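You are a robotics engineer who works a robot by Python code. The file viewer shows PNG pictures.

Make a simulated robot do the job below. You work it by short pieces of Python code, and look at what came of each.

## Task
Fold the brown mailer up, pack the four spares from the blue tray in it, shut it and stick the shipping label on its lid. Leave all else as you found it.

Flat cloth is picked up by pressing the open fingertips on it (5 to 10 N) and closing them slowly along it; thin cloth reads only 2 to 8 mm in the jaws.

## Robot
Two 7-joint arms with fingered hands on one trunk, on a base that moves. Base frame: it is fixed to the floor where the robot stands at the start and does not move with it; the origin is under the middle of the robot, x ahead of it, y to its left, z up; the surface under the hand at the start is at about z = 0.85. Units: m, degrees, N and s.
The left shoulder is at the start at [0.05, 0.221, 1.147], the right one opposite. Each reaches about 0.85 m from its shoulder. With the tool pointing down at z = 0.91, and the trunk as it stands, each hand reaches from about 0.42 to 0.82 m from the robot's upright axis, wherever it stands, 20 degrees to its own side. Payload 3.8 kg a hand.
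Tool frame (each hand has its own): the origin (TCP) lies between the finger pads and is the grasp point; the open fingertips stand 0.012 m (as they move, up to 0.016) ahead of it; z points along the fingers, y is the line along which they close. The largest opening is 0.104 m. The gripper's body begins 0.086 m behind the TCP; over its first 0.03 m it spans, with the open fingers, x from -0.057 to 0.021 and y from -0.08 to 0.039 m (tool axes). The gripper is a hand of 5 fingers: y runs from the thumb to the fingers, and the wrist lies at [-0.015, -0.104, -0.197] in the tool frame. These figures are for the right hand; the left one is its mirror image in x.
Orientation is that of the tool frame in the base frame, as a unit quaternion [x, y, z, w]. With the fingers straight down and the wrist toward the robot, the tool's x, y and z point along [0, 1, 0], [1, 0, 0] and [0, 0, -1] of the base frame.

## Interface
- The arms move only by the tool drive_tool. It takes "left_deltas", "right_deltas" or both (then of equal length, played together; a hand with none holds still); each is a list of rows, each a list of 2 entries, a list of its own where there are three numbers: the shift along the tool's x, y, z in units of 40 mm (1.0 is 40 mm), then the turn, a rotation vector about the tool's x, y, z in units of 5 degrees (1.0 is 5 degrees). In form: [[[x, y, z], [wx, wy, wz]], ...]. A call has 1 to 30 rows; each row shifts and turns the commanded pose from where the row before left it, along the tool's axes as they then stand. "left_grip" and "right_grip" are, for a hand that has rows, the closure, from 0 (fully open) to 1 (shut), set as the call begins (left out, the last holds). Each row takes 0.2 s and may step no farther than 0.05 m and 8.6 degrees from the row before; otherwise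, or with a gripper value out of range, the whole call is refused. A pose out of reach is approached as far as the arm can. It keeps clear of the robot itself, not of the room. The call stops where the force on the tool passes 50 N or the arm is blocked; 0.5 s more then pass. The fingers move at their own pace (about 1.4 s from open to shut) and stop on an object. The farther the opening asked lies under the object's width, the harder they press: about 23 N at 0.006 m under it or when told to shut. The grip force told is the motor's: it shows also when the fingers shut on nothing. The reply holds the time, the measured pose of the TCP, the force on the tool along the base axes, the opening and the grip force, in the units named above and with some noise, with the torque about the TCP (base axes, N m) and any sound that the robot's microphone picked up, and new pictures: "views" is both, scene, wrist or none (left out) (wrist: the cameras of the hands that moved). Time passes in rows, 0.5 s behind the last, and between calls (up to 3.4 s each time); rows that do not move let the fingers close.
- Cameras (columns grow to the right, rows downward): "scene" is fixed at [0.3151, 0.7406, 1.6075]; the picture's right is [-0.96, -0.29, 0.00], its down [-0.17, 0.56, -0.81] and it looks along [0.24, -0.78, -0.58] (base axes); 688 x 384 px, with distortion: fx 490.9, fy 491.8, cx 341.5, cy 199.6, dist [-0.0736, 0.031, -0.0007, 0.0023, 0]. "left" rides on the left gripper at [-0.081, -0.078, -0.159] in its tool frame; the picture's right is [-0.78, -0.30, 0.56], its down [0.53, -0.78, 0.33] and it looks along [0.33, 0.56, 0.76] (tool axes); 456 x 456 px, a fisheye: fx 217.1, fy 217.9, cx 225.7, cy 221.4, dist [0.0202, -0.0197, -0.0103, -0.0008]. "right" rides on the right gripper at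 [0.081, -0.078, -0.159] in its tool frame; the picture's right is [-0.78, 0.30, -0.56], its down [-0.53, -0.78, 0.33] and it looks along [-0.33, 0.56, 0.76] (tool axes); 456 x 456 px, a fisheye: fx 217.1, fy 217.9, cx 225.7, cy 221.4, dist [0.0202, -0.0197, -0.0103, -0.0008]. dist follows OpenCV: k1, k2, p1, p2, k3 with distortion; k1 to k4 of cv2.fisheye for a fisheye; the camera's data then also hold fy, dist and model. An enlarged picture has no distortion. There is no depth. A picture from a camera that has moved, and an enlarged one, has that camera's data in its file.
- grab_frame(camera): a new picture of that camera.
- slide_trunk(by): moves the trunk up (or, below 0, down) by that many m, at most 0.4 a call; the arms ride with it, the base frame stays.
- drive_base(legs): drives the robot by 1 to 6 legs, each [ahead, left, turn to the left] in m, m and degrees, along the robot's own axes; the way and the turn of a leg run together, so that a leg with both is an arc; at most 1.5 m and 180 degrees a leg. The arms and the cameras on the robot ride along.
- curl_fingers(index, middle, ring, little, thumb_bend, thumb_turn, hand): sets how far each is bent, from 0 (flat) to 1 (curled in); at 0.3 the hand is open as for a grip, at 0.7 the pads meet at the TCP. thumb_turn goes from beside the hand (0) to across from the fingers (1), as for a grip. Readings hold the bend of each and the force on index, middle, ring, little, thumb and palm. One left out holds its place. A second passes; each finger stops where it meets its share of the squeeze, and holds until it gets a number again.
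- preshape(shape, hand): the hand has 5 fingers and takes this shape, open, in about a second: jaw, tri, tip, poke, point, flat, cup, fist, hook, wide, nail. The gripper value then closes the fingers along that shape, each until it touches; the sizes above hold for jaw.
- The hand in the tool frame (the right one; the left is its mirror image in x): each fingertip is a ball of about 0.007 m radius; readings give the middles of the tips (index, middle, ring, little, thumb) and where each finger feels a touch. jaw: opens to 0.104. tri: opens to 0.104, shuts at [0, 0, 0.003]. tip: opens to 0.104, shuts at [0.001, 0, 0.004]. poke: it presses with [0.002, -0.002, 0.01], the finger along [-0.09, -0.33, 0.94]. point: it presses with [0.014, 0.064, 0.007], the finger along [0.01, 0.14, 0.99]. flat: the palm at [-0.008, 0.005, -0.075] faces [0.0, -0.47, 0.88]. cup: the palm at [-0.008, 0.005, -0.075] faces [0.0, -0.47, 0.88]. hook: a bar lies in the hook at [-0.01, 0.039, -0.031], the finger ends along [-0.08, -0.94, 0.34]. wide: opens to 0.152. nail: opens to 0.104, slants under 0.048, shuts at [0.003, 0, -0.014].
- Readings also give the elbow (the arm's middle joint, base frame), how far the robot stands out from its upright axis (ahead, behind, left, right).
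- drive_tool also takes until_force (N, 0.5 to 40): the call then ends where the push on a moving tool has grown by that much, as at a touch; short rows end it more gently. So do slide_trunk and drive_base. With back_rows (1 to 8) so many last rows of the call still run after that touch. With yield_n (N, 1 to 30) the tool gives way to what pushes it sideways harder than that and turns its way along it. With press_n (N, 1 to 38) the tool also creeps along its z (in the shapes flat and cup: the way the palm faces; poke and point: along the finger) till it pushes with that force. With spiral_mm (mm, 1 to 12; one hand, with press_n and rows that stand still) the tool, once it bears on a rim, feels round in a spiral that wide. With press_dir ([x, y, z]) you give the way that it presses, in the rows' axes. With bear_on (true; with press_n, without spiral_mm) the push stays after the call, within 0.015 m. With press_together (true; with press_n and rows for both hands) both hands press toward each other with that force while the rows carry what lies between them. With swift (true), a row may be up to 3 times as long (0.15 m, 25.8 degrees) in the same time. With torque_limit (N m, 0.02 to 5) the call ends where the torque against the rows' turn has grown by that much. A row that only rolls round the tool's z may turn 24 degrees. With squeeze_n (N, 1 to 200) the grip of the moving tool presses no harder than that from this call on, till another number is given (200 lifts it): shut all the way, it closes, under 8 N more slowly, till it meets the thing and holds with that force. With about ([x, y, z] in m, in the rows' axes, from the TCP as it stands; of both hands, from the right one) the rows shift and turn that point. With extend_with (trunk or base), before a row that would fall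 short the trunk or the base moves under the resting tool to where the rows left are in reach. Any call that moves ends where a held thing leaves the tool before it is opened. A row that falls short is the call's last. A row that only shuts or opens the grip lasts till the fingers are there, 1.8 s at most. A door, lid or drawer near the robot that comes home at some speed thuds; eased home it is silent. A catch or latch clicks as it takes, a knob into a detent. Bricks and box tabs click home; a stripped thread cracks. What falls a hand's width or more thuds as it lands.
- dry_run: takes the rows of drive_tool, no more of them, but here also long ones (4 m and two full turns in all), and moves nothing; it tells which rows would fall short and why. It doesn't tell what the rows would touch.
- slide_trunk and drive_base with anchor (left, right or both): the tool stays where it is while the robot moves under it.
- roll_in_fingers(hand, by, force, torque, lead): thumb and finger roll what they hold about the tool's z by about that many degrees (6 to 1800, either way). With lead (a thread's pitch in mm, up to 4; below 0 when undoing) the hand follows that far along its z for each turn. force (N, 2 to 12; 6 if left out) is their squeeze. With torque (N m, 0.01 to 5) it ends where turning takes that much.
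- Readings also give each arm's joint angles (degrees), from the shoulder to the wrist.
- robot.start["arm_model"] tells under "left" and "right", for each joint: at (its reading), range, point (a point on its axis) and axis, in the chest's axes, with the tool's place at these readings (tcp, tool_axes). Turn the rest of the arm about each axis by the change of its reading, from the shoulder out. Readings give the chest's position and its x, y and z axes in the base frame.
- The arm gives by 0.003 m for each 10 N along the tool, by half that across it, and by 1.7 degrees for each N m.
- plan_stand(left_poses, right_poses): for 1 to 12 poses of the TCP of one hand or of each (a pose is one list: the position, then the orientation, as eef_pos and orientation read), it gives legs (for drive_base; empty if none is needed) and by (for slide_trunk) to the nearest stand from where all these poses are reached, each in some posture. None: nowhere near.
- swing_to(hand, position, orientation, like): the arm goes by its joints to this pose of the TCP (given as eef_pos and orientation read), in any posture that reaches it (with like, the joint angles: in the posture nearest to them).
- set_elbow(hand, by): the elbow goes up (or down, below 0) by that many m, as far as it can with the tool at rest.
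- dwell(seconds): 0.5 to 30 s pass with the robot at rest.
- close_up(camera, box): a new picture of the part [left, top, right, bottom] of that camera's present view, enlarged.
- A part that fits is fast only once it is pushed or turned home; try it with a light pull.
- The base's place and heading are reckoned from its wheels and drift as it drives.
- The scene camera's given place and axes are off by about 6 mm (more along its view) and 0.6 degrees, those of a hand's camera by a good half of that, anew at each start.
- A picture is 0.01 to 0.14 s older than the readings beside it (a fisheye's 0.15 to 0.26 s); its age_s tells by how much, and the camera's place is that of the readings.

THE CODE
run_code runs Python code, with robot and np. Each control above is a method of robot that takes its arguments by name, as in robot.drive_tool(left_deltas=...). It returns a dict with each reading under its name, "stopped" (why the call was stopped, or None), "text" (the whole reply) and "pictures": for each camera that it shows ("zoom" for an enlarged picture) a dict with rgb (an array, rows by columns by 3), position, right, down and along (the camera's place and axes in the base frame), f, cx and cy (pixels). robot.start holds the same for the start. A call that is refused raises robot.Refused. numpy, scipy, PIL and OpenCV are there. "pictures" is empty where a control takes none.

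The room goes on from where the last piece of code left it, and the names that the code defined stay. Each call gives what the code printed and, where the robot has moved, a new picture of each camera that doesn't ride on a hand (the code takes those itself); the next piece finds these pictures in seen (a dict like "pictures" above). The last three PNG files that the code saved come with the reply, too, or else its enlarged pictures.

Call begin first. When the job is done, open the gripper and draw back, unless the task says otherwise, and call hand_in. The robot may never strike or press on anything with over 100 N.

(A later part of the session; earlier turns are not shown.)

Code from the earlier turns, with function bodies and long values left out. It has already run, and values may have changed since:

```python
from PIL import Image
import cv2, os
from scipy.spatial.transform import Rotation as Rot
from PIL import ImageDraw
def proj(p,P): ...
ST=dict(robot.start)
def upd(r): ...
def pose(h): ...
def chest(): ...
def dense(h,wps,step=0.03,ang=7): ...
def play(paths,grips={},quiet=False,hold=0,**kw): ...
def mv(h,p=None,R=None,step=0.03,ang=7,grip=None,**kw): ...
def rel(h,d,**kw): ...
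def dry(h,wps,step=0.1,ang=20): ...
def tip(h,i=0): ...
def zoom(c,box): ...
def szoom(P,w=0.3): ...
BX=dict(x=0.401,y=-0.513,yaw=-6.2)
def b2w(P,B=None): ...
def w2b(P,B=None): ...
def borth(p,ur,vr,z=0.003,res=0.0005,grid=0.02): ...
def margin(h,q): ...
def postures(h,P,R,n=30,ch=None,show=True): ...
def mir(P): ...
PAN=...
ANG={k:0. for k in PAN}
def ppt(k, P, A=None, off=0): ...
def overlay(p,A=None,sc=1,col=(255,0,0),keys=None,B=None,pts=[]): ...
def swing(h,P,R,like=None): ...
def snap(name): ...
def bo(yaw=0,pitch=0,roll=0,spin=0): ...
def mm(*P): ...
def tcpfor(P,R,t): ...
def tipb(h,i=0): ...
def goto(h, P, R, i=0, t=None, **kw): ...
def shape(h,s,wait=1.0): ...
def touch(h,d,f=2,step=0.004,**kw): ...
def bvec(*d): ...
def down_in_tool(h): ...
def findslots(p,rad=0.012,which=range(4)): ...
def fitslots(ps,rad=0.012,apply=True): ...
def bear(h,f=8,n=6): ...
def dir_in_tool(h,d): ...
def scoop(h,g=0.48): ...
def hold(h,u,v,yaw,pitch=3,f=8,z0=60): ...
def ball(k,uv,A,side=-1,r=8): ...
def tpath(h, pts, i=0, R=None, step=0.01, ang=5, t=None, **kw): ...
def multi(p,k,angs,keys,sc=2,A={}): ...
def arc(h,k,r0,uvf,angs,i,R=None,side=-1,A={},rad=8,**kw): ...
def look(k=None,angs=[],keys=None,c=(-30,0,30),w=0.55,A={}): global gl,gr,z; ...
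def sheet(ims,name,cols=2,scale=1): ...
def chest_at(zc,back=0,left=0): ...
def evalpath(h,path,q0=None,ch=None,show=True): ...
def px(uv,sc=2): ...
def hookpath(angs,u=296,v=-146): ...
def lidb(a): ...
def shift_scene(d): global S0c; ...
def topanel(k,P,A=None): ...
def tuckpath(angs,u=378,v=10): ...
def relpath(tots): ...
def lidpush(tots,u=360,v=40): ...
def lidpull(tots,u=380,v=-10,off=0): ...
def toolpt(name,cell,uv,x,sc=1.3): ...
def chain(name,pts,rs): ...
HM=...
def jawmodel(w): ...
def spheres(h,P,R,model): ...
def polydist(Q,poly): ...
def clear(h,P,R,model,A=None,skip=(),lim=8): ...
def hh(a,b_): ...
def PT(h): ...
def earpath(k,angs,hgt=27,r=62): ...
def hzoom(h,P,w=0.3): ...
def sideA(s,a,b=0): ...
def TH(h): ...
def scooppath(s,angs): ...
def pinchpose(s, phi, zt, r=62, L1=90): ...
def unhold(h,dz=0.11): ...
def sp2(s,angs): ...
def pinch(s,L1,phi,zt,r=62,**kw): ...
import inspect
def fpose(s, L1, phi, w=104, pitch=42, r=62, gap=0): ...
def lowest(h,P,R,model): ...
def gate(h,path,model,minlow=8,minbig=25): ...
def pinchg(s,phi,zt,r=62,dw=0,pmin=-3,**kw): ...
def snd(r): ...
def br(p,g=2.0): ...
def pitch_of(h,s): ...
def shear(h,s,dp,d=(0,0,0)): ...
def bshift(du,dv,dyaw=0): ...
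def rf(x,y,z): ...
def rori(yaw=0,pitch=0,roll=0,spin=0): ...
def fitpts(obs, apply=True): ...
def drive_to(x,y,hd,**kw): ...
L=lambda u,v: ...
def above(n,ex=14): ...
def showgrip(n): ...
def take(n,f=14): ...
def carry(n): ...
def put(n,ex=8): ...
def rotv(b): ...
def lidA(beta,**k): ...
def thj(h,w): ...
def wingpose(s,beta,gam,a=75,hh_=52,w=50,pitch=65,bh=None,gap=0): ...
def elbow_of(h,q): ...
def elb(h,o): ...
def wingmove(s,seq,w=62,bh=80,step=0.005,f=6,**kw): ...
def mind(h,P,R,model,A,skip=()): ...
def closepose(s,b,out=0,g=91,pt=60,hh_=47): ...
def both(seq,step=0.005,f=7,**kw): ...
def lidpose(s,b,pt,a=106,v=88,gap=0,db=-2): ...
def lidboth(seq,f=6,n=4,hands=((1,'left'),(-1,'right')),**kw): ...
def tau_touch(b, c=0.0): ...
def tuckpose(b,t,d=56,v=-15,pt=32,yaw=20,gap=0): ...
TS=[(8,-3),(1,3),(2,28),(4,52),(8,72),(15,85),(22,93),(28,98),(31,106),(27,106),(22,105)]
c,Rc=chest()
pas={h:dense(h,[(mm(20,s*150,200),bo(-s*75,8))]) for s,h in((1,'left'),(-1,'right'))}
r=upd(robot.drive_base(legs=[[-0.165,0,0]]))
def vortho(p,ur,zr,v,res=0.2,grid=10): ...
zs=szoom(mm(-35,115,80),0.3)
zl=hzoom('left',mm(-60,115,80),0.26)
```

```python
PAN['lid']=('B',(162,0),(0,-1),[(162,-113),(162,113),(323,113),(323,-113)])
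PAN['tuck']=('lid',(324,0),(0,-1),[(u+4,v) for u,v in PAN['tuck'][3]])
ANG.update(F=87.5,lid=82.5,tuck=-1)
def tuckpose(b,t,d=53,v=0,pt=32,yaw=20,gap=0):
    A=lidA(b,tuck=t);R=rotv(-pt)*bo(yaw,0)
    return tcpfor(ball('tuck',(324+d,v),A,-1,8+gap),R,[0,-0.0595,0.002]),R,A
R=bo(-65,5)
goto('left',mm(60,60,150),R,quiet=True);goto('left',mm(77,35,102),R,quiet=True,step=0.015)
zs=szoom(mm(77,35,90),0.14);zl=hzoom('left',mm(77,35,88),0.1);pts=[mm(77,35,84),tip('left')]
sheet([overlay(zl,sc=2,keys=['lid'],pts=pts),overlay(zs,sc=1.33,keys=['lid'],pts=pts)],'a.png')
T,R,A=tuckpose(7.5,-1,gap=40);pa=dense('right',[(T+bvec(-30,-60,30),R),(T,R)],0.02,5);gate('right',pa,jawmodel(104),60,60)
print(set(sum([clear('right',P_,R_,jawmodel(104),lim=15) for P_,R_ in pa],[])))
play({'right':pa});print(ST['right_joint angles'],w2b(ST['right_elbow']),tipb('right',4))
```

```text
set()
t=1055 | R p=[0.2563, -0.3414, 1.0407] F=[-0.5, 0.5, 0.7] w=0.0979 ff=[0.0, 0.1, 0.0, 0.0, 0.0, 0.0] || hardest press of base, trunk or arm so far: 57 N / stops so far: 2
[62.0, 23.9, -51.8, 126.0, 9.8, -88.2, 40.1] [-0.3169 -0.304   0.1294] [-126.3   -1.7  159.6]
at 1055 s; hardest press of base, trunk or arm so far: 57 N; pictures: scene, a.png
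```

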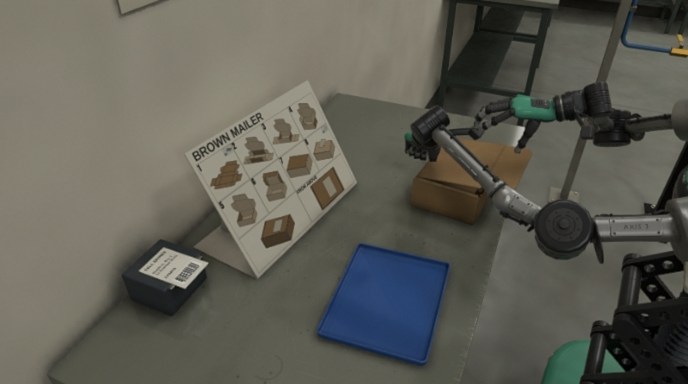

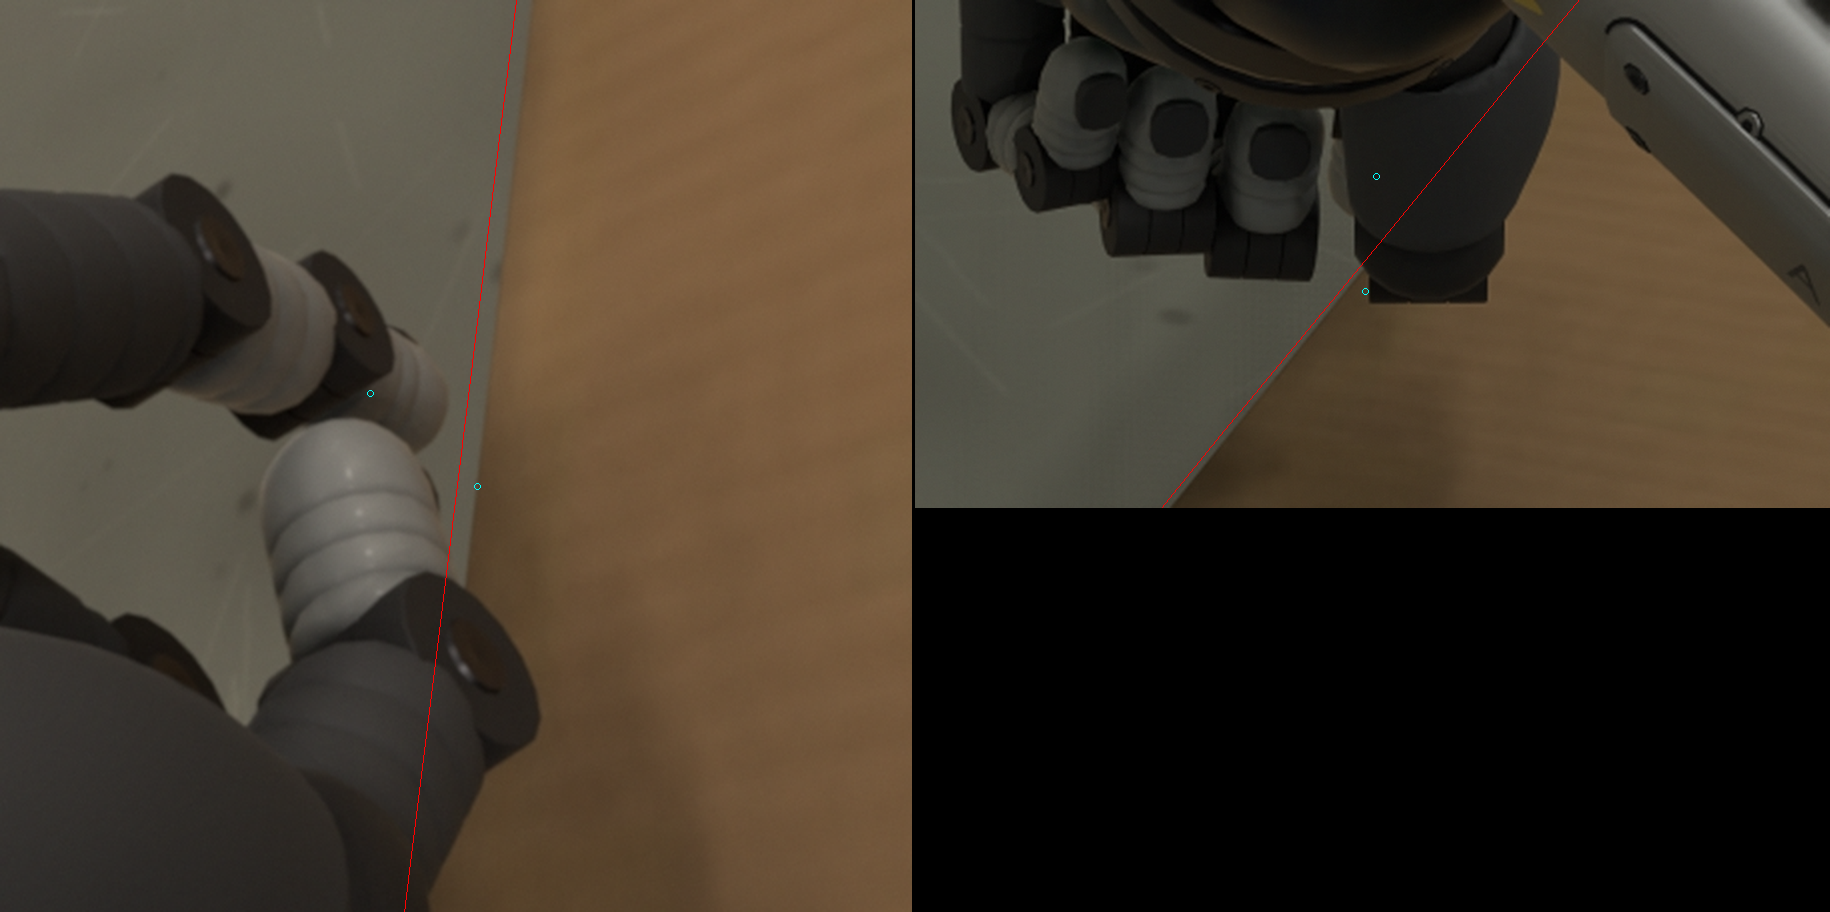

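```python
PAN['lid']=('B',(162,0),(0,-1),[(162,-113),(162,113),(320,113),(320,-113)])
PAN['tuck']=('lid',(321,0),(0,-1),[(u-3,v) for u,v in PAN['tuck'][3]])
ANG.update(B=92.2)
def lidA(beta,**k): return {'lid':180-ANG['B']-beta,**k}
ANG.update(lidA(7.5))
def tuckpose(b,t,d=53,v=0,pt=32,yaw=20,gap=0):
    A=lidA(b,tuck=t);R=rotv(-pt)*bo(yaw,0)
    return tcpfor(ball('tuck',(321+d,v),A,-1,8+gap),R,[0,-0.057,0.002]),R,A
print(ST['right_fingertips'][4],ppt('lid',(321,0))*1000,ppt('F',(-162.5,50))*1000)
goto('left',mm(73.5,35,97),bo(-65,5),quiet=True,step=0.005);touch('left',[0,0,-0.012],2,quiet=True);bear('left',9);print(tipb('left'))
def tuckmove(seq,f=9,step=0.004,**kw):
    pa=dense('right',[tuckpose(b,t,**kw)[:2] for b,t in seq],step,4);gate('right',pa,jawmodel(104),30,60)
    r=play({'right':pa},until_force=f,quiet=True);r2=play({'right':[]},hold=2,quiet=True)
    print(seq[-1],'thumb',tipb('right',4),'F',(Rot.from_euler('z',-BX['yaw'],degrees=True).apply(ST['right_mean force'])).round(1),ST['right_finger forces'],ST.get('right_touch'),'| L',ST['left_mean force'],tipb('left'),snd(r));return r
r=tuckmove([(7.5,-1)],gap=5,step=0.01)
for sq in ([(4,0),(1,3)],[(1.5,17)],[(2,28)],[(3,43)]):
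    r=tuckmove(sq)
    if r['stopped']:break
look(None,keys=['base','lid','L1','F','tuck'],c=(-50,40,80),w=0.36,A=lidA(sq[-1][0],tuck=sq[-1][1]))
```

```text
[-0.0005, -0.0599, 0.0016] [-79.23     0.     102.6943] [-85.0332  50.      82.4229]
t=1059 | L p=[0.4098, -0.2968, 0.9341] F=[-0.1, 0.3, 0.9] w=0.0003 ff=[1.6, 0.0, 0.0, 0.1, 0.0, 0.0] touch=[(0, [-0.0134, 0.0616, 0.0056])] || hardest press of base, trunk or arm so far: 57 N / stops so far: 2 / stopped in row 3 (left hand): the force on the tool changed by as much as was asked; the commanded pose now lies on the row's line, as far along as the tool got
t=1061 | L p=[0.4089, -0.2952, 0.9304] F=[1.8, 1.7, 8.4] w=0.0003 ff=[8.2, 0.0, 0.0, 0.0, 0.0, 0.0] touch=[(0, [-0.0155, 0.066, 0.003])] || hardest press of base, trunk or arm so far: 57 N / stops so far: 2
[74.8 34.4 88.6]
(7.5, -1) thumb [-131.6   -2.2  124. ] F [ 0.3  0.1 -0.2] [0.1, 0.0, 0.1, 0.0, 0.1, 0.1] [None, [-0.0063, 0.0317, 0.0123], None, None, None] | L [1.73, -0.69, 9.2] [73.8 32.2 89.6] []
(1, 3) thumb [-134.2    2.8   92.3] F [-0.3 -0.1  0.6] [0.1, 0.0, 0.0, 0.1, 0.5, 0.0] [None, None, None, None, [0.0052, -0.0613, 0.0096]] | L [1.39, -0.58, 8.53] [73.  34.4 88.7] []
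(1.5, 17) thumb [-132.1    2.2   85.3] F [-1.5  1.3  4.4] [0.0, 0.1, 0.0, 0.1, 4.0, 0.0] [None, None, None, None, [0.0049, -0.0608, 0.008]] | L [1.27, -1.54, 7.87] [73.1 34.2 87.4] []
(2, 28) thumb [-130.2    1.9   73.3] F [-0.9  1.6  6. ] [0.0, 0.1, 0.1, 0.0, 5.3, 0.1] [None, None, None, None, [0.0046, -0.0581, 0.0086]] | L [1.46, -1.13, 8.7] [72.5 35.8 87.9] []
(3, 43) thumb [-124.6    2.8   66.2] F [-1.8  0.6  6. ] [0.0, 0.0, 0.0, 0.0, 5.7, 0.1] [None, None, None, None, [0.0014, -0.0588, 0.0087]] | L [1.38, -0.53, 9.28] [72.6 34.1 87.8] []
at 1074 s; hardest press of base, trunk or arm so far: 57 N; pictures: scene, a.png, b.png
```

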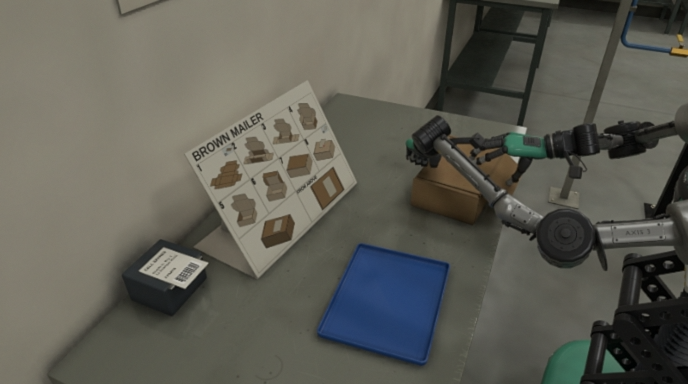

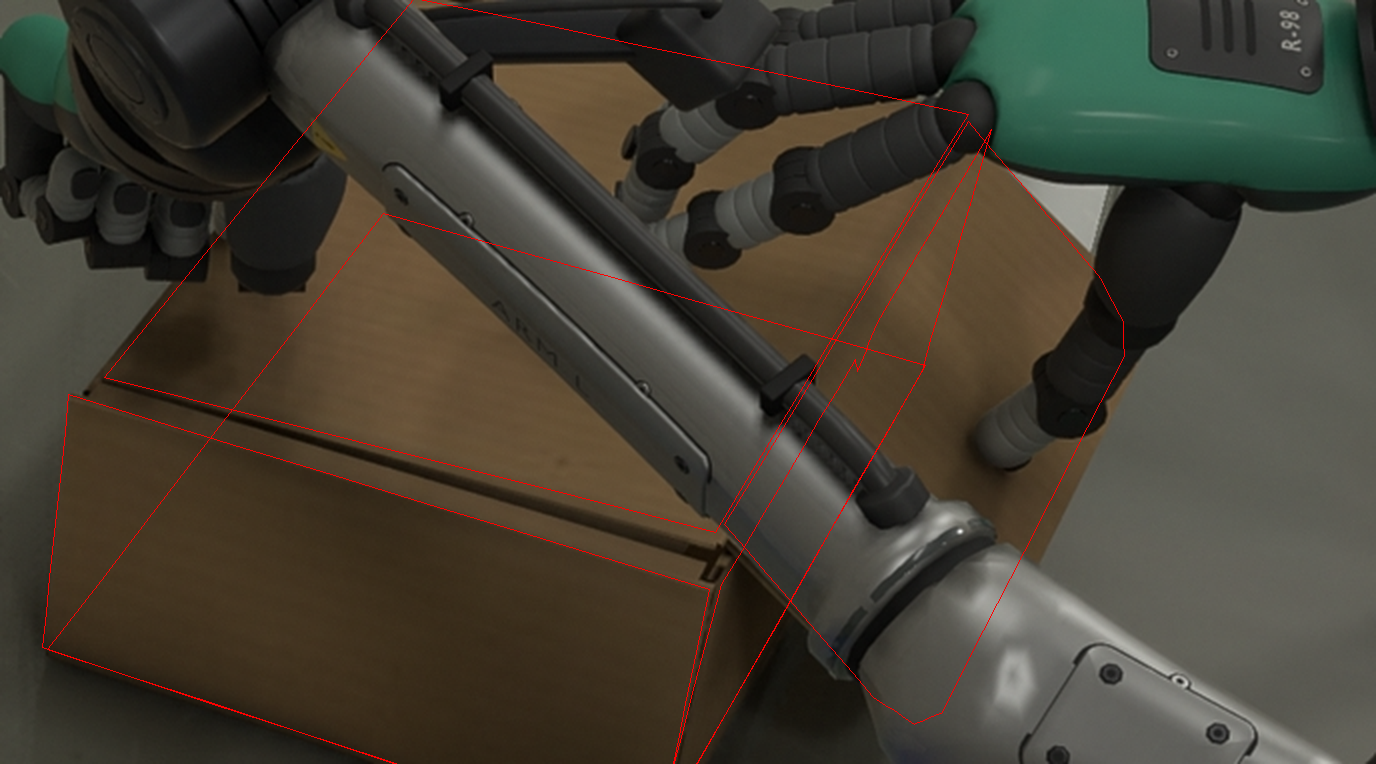

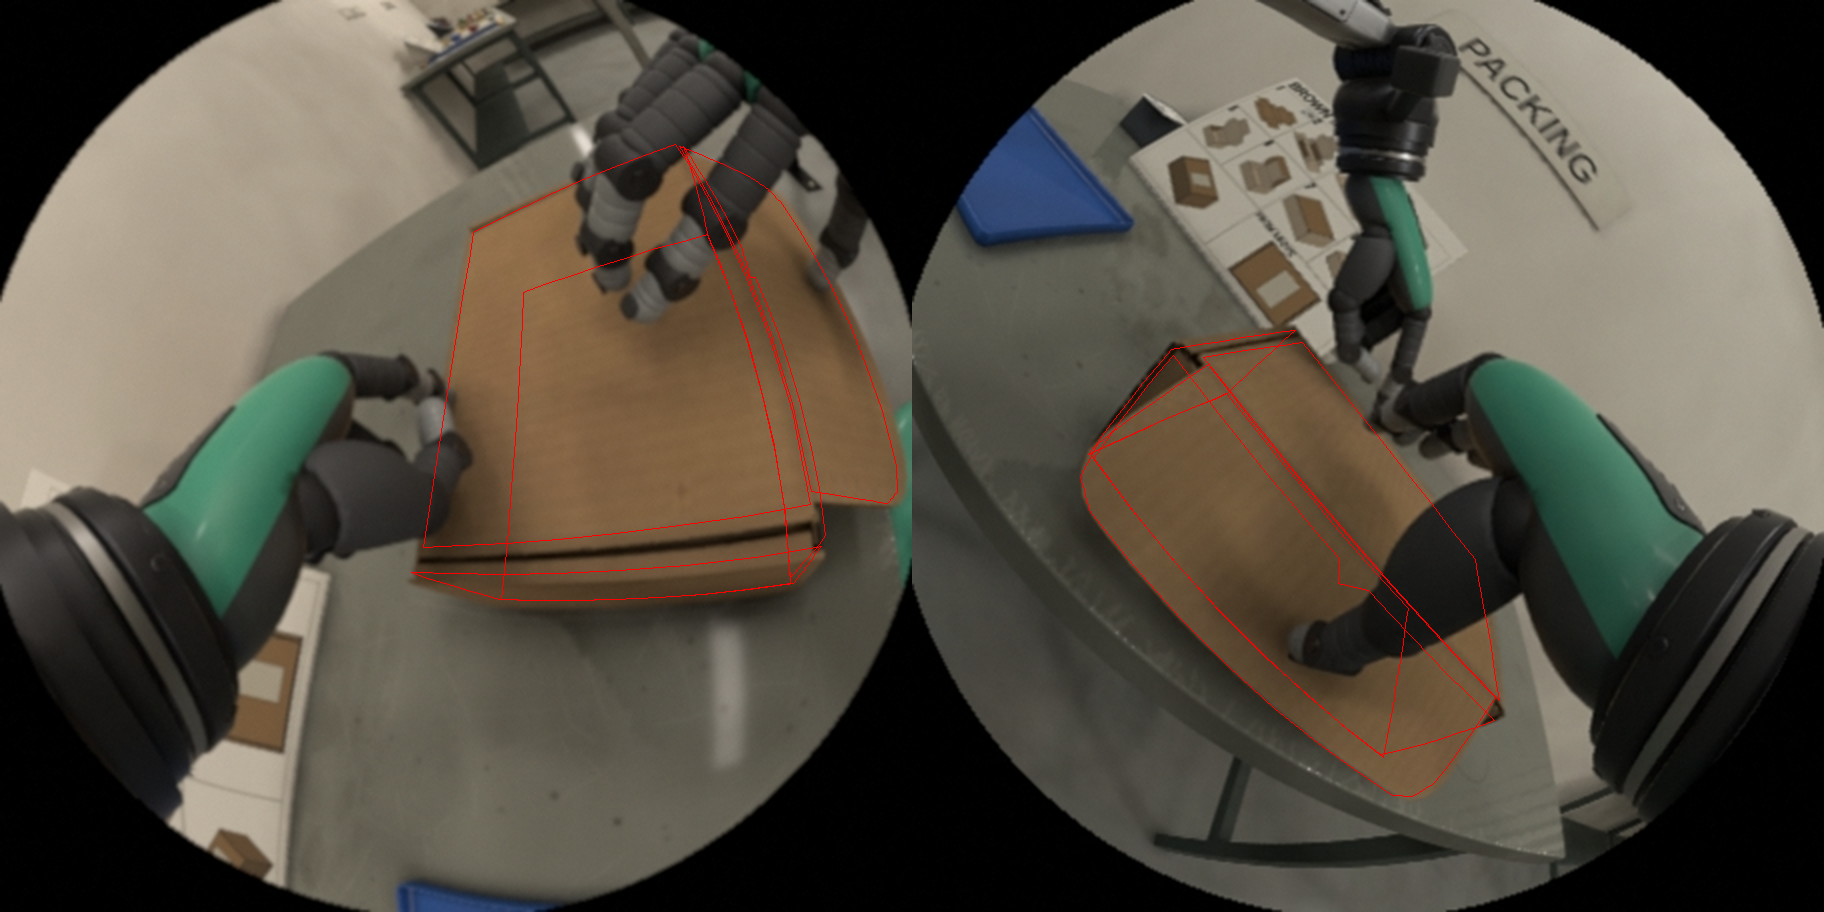

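```python
for sq in ([(4,54)],[(6,66)],[(8,73)],[(11,80)],[(15,86)]):
    r=tuckmove(sq,f=6)
    if r['stopped'] or np.linalg.norm(ST['right_mean force'])>11:break
look(None,keys=['base','lid','L1','F','tuck'],c=(-50,40,80),w=0.36,A=lidA(sq[-1][0],tuck=sq[-1][1]))
```

```text
(4, 54) thumb [-121.1    1.5   59.1] F [-2.1  0.8  5.4] [0.0, 0.0, 0.0, 0.0, 5.4, 0.1] [None, None, None, None, [-0.001, -0.0561, 0.0077]] | L [1.57, -0.01, 8.4] [72.8 35.8 88. ] []
(6, 66) thumb [-116.4    1.3   56.1] F [-4.7  0.6  3.1] [0.0, 0.1, 0.0, 0.0, 5.7, 0.0] [None, None, None, None, [-0.0004, -0.0557, 0.0065]] | L [1.3, -0.1, 8.62] [72.8 35.7 87.9] []
(8, 73) thumb [-111.    -0.2   61.7] F [-5.3  0.5  2.1] [0.1, 0.1, 0.1, 0.0, 5.9, 0.1] [None, None, None, None, [0.0002, -0.0583, 0.0063]] | L [1.89, -0.21, 8.69] [73.4 35.2 88.1] []
(11, 80) thumb [-107.8   -1.2   65. ] F [-4.  -0.3  1.7] [0.0, 0.0, 0.1, 0.0, 4.8, 0.1] [None, None, None, None, [-0.0013, -0.0561, 0.0065]] | L [1.24, 0.46, 8.88] [72.8 36.6 88.1] []
(15, 86) thumb [-102.8    0.4   75.9] F [-3.3  0.   1.6] [0.0, 0.0, 0.1, 0.0, 3.2, 0.0] [None, None, None, None, [-0.0006, -0.0572, 0.0073]] | L [1.01, 0.42, 9.23] [72.4 35.9 88.5] []
at 1086 s; hardest press of base, trunk or arm so far: 57 N; pictures: scene, a.png, b.png
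```

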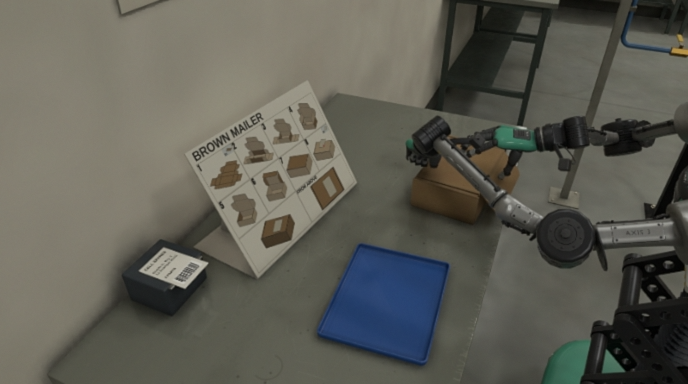

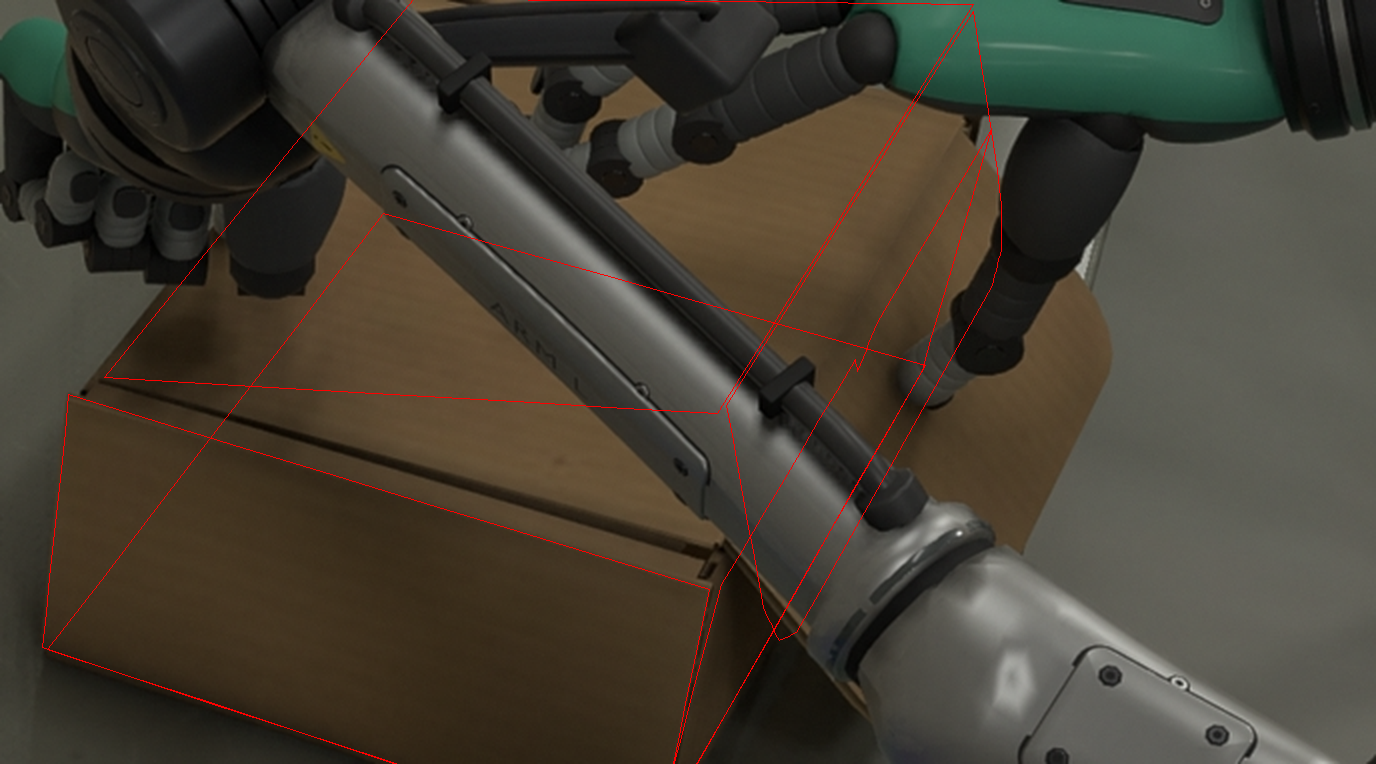

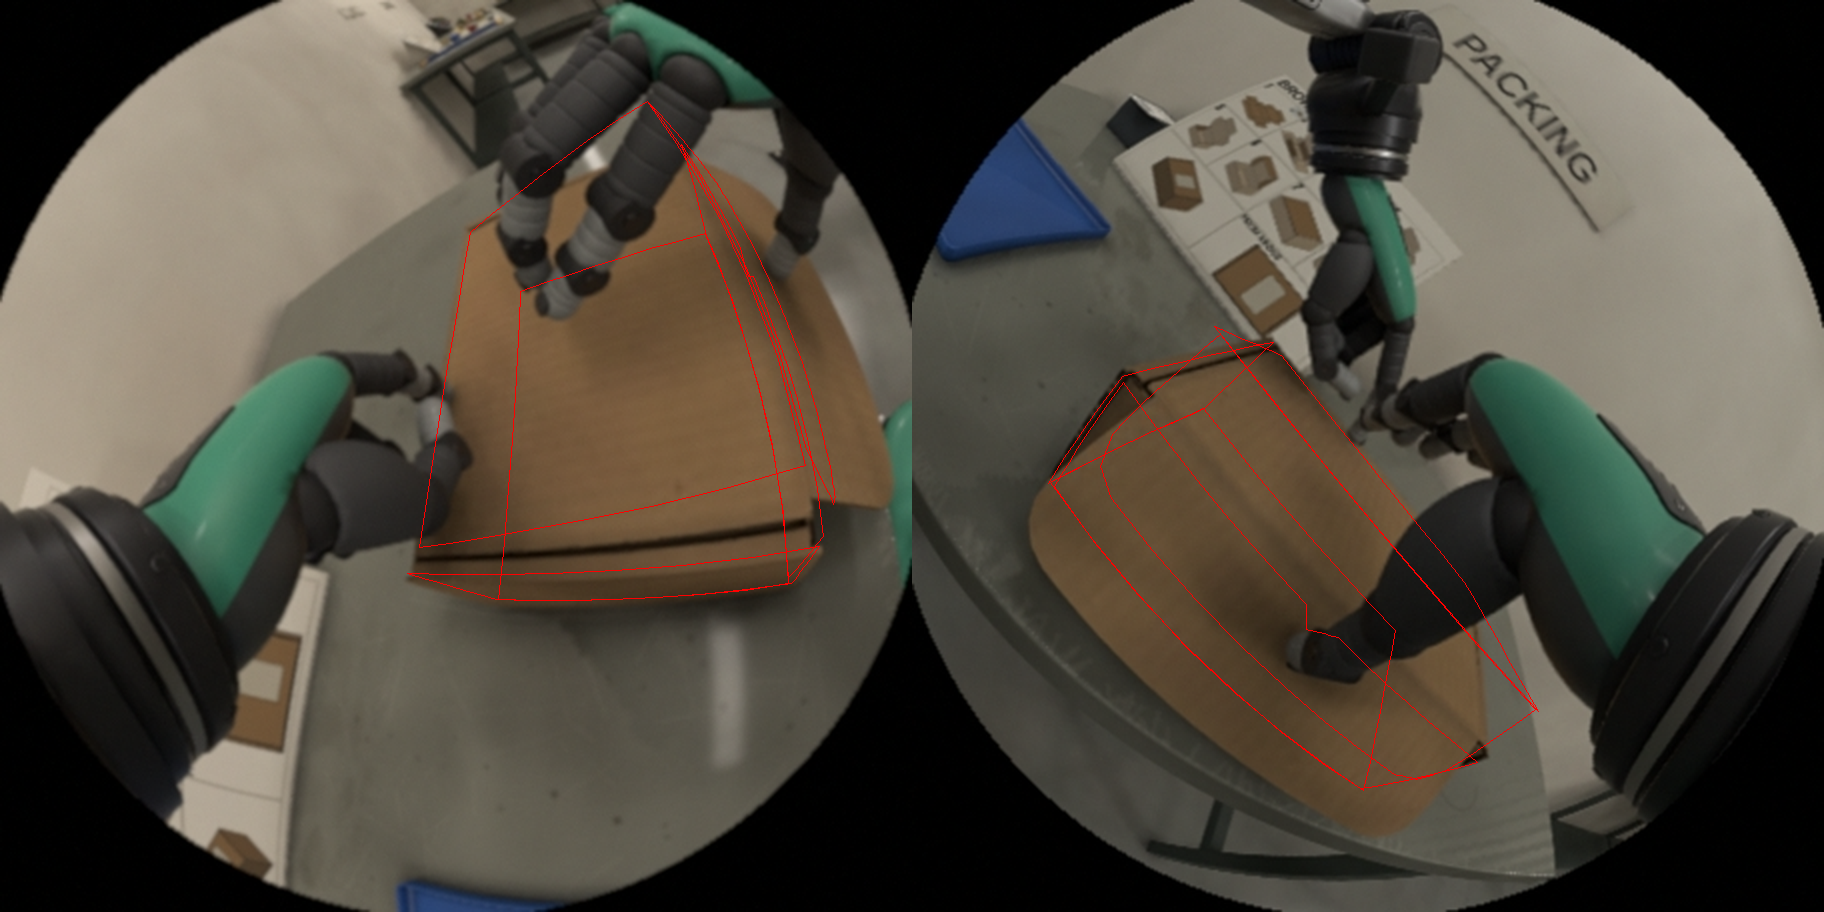

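```python
rel('right',bvec(-25,0,25),step=0.006,quiet=True);rel('right',bvec(-70,-20,25),quiet=True)
shape('right','point');print(ST['right_fingertips'][0],ST['left_force'],tipb('left'))
print([(m[0],m[1].round().tolist(),round(float(m[2]),1)) for m in HM['point'] if m[0].startswith('idx')][::3])
R=rotv(-8)*bo(25,0)
o=evalpath('right',[(tcpfor(mm(u,0,zz),R,PT('right')),R) for u,zz in[(-185,110),(-180,65),(-120,80),(-85,100)]]);print(elb('right',o))
goto('right',mm(-185,0,110),R,quiet=True);goto('right',mm(-180,0,68),R,quiet=True,step=0.015);print(ST['right_joint angles'],tipb('right'))
look('tuck',[10,20,30],['tuck'],c=(-130,20,80),w=0.3,A=lidA(3))
```

```text
[0.0138, 0.0628, -0.0002] [0.1, 0.4, 8.6] [72.6 35.8 88.4]
[('idx0', [7.0, 29.0, -81.0], 9.0), ('idx0', [8.0, 36.0, -67.0], 9.0), ('idx0', [9.0, 44.0, -53.0], 9.0), ('idx1', [10.0, 51.0, -39.0], 9.0), ('idx1', [12.0, 57.0, -22.0], 8.2), ('idx2', [13.0, 61.0, -5.0], 7.3)]
  maxerr 0.030 minmargin 3 first [  49.   31.  -44.  141.   33. -106.   41.] last [ 50.  34. -43. 130.  33. -91.  34.] err [0.03  0.025 0.    0.   ]
[[-365. -336.   96.]
 [-396. -360.   86.]
 [-390. -365.   96.]
 [-368. -353.  105.]]
  !! off by 0.0741 m 16.7 deg [51.2, 32.5, -52.1, 143.9, 11.6, -96.6, 44.0]
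  !! off by 0.0925 m 15.1 deg [50.7, 32.8, -51.7, 143.8, 13.1, -96.6, 43.6]
[50.7, 32.8, -51.7, 143.8, 13.1, -96.6, 43.6] [-130.4   22.9  153.9]
at 1095 s; hardest press of base, trunk or arm so far: 57 N; pictures: scene, a.png, b.png
```

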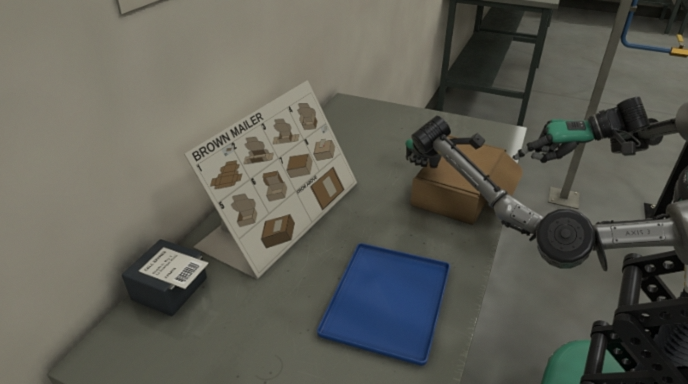

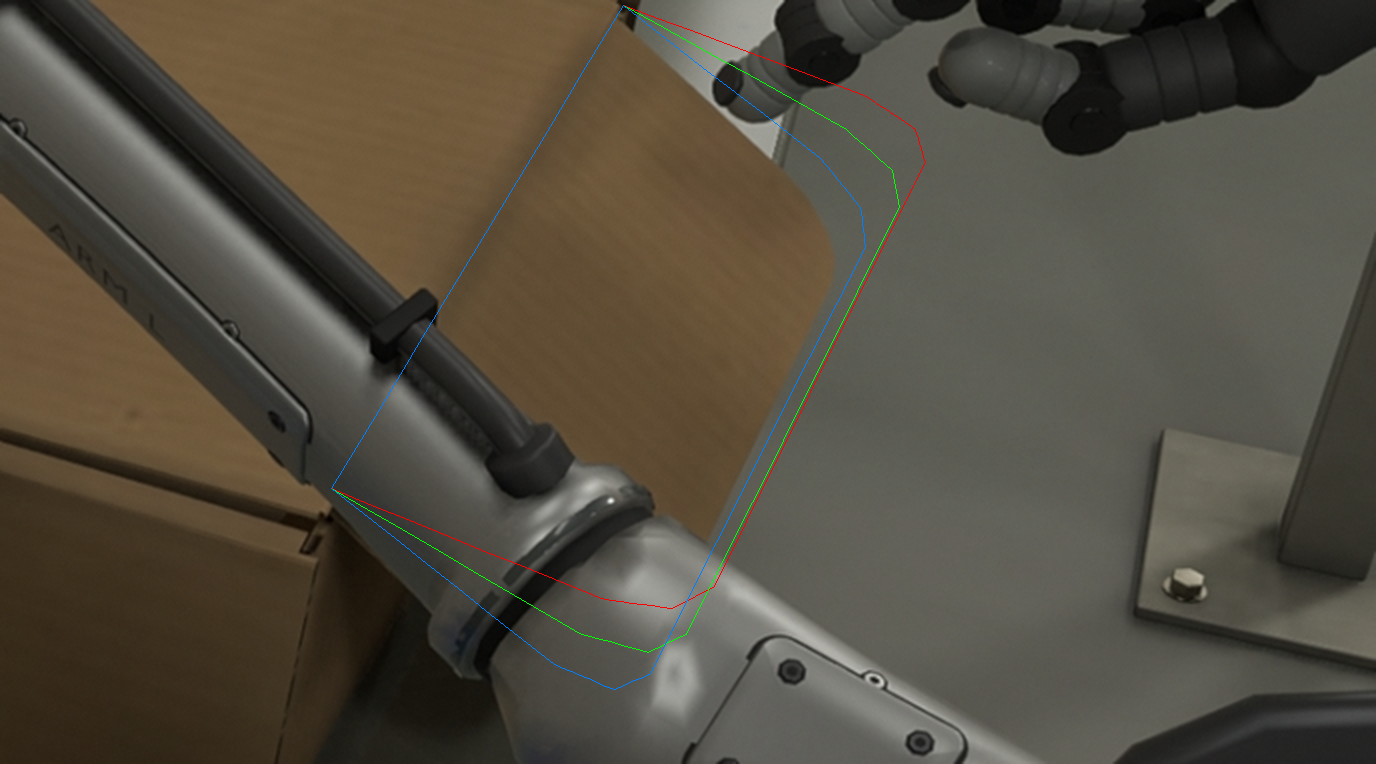

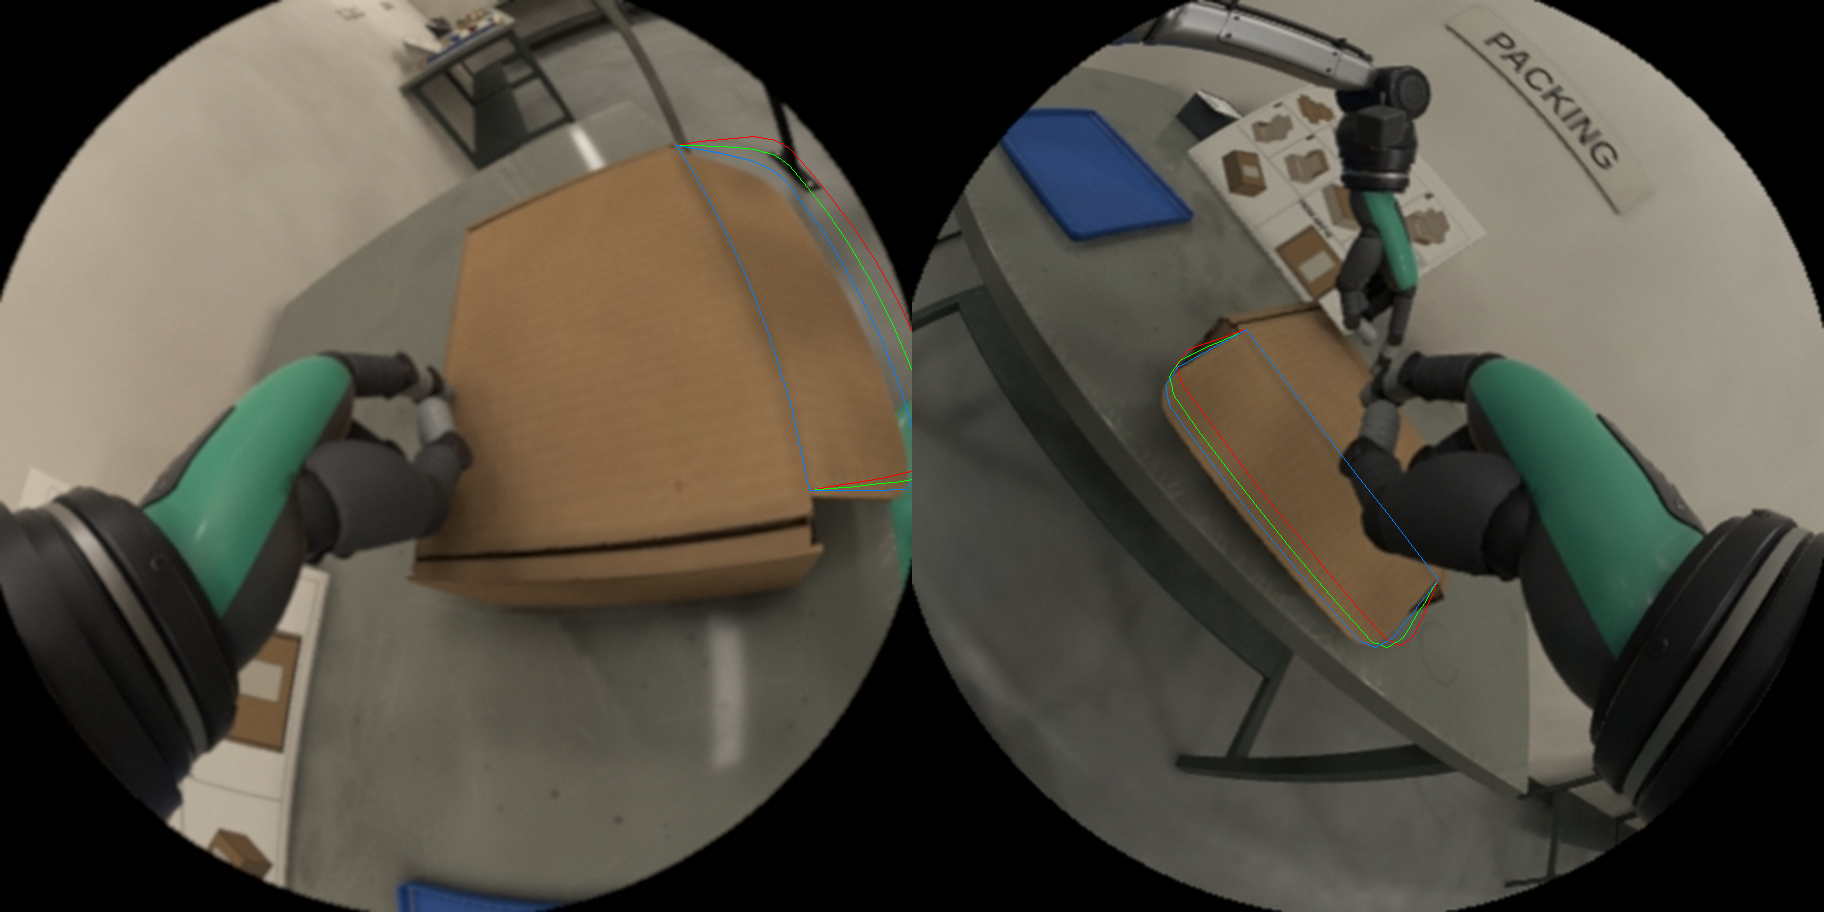

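```python
ANG.update(lidA(2.3,tuck=36))
c,Rc=chest();print(c,w2b(c))
TP=[(-165,105),(-160,40),(-120,75),(-85,100)]
for back in (0,0.05,0.08):
    ch=(c-bvec(back*1000,0,0),Rc);print('back',back)
    for yaw in (25,40,55):
        R=rotv(-8)*bo(yaw,0);print(yaw,end='')
        o=evalpath('right',[(tcpfor(mm(u,0,zz),R,PT('right')),R) for u,zz in TP],ch=ch)
    evalpath('left',[pose('left')],ch=ch)
for yaw in (25,40,55):
    R=rotv(-8)*bo(yaw,0)
    for b,t in((2.3,36),(15,65),(34,105)):
        A=lidA(b,tuck=t);E=ppt('tuck',(395,0),A)*1000
        P=tcpfor(mm(E[0]-7.5,0,E[2]-8),R,PT('right'));print(yaw,b,t,E.round(),clear('right',P,R,'point',A,lim=12),clear('right',P,R,'point',A,lim=20,skip=[('tuck',n) for n in('idx0','idx1','idx2','idxE')]))
```

```text
[-0.2411 -0.2314  1.1396] [-0.589   0.0163  0.2896]
back 0
25  maxerr 0.016 minmargin 3 first [  48.   34.  -44.  141.   32. -100.   41.] last [ 50.  35. -43. 130.  33. -90.  35.] err [0.016 0.005 0.    0.   ]
40  maxerr 0.003 minmargin 3 first [ 46.  44. -39. 141.  46. -87.  26.] last [ 51.  39. -40. 125.  47. -82.  18.] err [0.003 0.    0.    0.   ]
55  maxerr 0.000 minmargin 8 first [ 49.  49. -37. 136.  61. -79.   8.] last [ 55.  41. -40. 118.  61. -77.  -1.] err 
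  maxerr 0.000 minmargin 42 first [ 75.  21. -44.  59.  79. -73. -42.] last [ 75.  21. -44.  59.  79. -73. -42.] err 
back 0.05
25  maxerr 0.000 minmargin 8 first [ 49.  36. -43. 136.  33. -94.  38.] last [ 54.  32. -43. 119.  34. -86.  30.] err 
40  maxerr 0.000 minmargin 12 first [ 50.  42. -40. 132.  47. -83.  22.] last [ 56.  36. -42. 114.  48. -78.  13.] err 
55  maxerr 0.000 minmargin 19 first [ 54.  45. -40. 125.  62. -77.   3.] last [ 60.  37. -42. 106.  62. -75.  -7.] err 
  maxerr 0.000 minmargin 23 first [ 88.   8. -43.  25.  81. -72. -59.] last [ 88.   8. -43.  25.  81. -72. -59.] err 
back 0.08
25  maxerr 0.000 minmargin 14 first [ 51.  34. -43. 130.  34. -91.  35.] last [ 57.  30. -44. 112.  35. -83.  27.] err 
40  maxerr 0.000 minmargin 19 first [ 53.  40. -41. 125.  48. -81.  18.] last [ 59.  33. -43. 107.  49. -77.   9.] err 
55  maxerr 0.000 minmargin 26 first [ 57.  42. -41. 118.  62. -76.  -1.] last [ 63.  34. -43.  99.  63. -74. -11.] err 
  maxerr 0.022 minmargin 3 first [ 95.   0. -44.   5.  84. -69. -69.] last [ 95.   0. -44.   5.  84. -69. -69.] err [0.022]
25 2.3 36 [-142.    0.   47.] ['tuck-idx2 1'] []
25 15 65 [-123.    0.   66.] ['tuck-idx2 1'] []
25 34 105 [-77.   0. 101.] ['F-idxE 6', 'tuck-idx2 1'] ['F-idxE 6']
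40 2.3 36 [-142.    0.   47.] ['tuck-idx2 1'] []
40 15 65 [-123.    0.   66.] ['tuck-idx2 1'] []
40 34 105 [-77.   0. 101.] ['F-idxE 6', 'tuck-idx2 1'] ['F-idxE 6', 'tuck-ring1 16']
55 2.3 36 [-142.    0.   47.] ['tuck-idx2 0'] ['tuck-ring1 16']
55 15 65 [-123.    0.   66.] ['tuck-idx2 0'] ['tuck-ring1 11']
55 34 105 [-77.   0. 101.] ['F-idxE 6', 'lid-lit0 10', 'tuck-lit1 -1'] ['F-idxE 6', 'lid-lit0 10', 'tuck-lit1 -1']
at 1095 s; hardest press of base, trunk or arm so far: 57 N; pictures: none, as the robot has not moved
```

```python
RE=rotv(-8)*bo(42,0)
P0=tcpfor(mm(-140,35,140),RE,PT('right'))
r=swing('right',P0,RE,like=[49,42,-40,135,48,-84,22]);print(tipb('right'),ST['left_force'],tipb('left'))
wps=[(tcpfor(mm(u,35,zz),RE,PT('right')),RE) for u,zz in [(-160,80),(-160,38),(-149,38),(-130,58),(-85,95)]]
o=evalpath('right',wps);r=dry('right',wps,step=0.02)
```

```text
t=1096 | R p=[0.1526, -0.3549, 0.9843] F=[0.5, 0.9, 0.5] w=0.0 ff=[0.1, 0.0, 0.0, 0.0, 0.0, 0.1] || hardest press of base, trunk or arm so far: 57 N / stops so far: 2
[72.6, 45.0, -56.8, 133.6, 55.5, -80.8, 34.5]
[-140.7   35.4  139.6] [0.6, -0.4, 8.6] [73.  34.7 87.6]
  maxerr 0.000 minmargin 6 first [ 65.  48. -62. 138.  45. -75.  37.] last [ 70.  43. -61. 123.  51. -72.  28.] err 
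every row is in reach
right fingertips at the last pose, as now bent (base frame): [[0.255, -0.324, 0.945], [0.199, -0.378, 0.997], [0.202, -0.392, 1.004], [0.208, -0.403, 1.009], [0.222, -0.337, 0.968]]
at 1096 s; hardest press of base, trunk or arm so far: 57 N; pictures: scene
```

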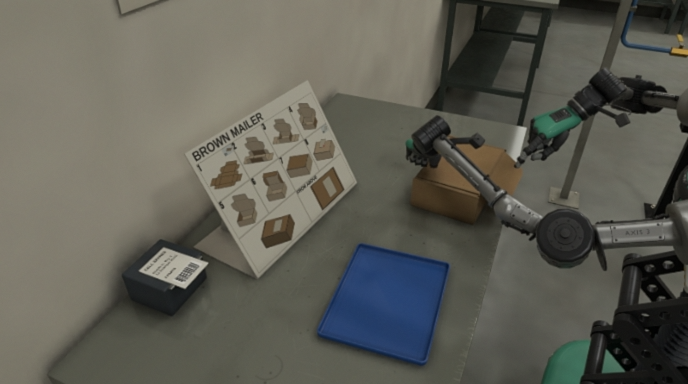

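```python
r=tpath('right',[mm(-163,35,95),mm(-162,35,37)],0,RE,step=0.008,until_force=2);print(tipb('right'),w2b(ST['right_elbow']))
if not r['stopped']:
    r=touch('right',bvec(22,0,0),1.5,step=0.002);print(tipb('right'),ST['right_finger forces'],ST.get('right_touch'))
zs=szoom(mm(-135,35,55),0.16);zr=hzoom('right',mm(-140,35,50),0.13)
sheet([overlay(zr,sc=2,keys=['tuck'],pts=[tip('right')]),overlay(zs,sc=1.33,keys=['tuck'],pts=[tip('right')])],'a.png')
```

```text
t=1101 | R p=[0.1329, -0.3504, 0.8826] F=[0.7, -0.3, 0.3] w=0.0 ff=[0.0, 0.0, 0.0, 0.0, 0.0, 0.0] || hardest press of base, trunk or arm so far: 57 N / stops so far: 2
[-160.8   35.4   38.2] [-0.3813 -0.408   0.1593]
t=1104 | R p=[0.1457, -0.3531, 0.8814] F=[-0.6, -0.3, -0.4] w=0.0959 ff=[0.8, 0.1, 0.1, 0.1, 0.1, 0.0] touch=[(0, [0.0089, 0.0658, -0.0083])] || hardest press of base, trunk or arm so far: 57 N / stops so far: 2 / stopped in row 10 (right hand): the force on the tool changed by as much as was asked; the commanded pose now lies on the row's line, as far along as the tool got
[-148.6   35.2   36. ] [0.8, 0.1, 0.1, 0.1, 0.1, 0.0] [[0.0089, 0.0658, -0.0083], None, None, None, None]
at 1104 s; hardest press of base, trunk or arm so far: 57 N; pictures: scene, a.png
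```

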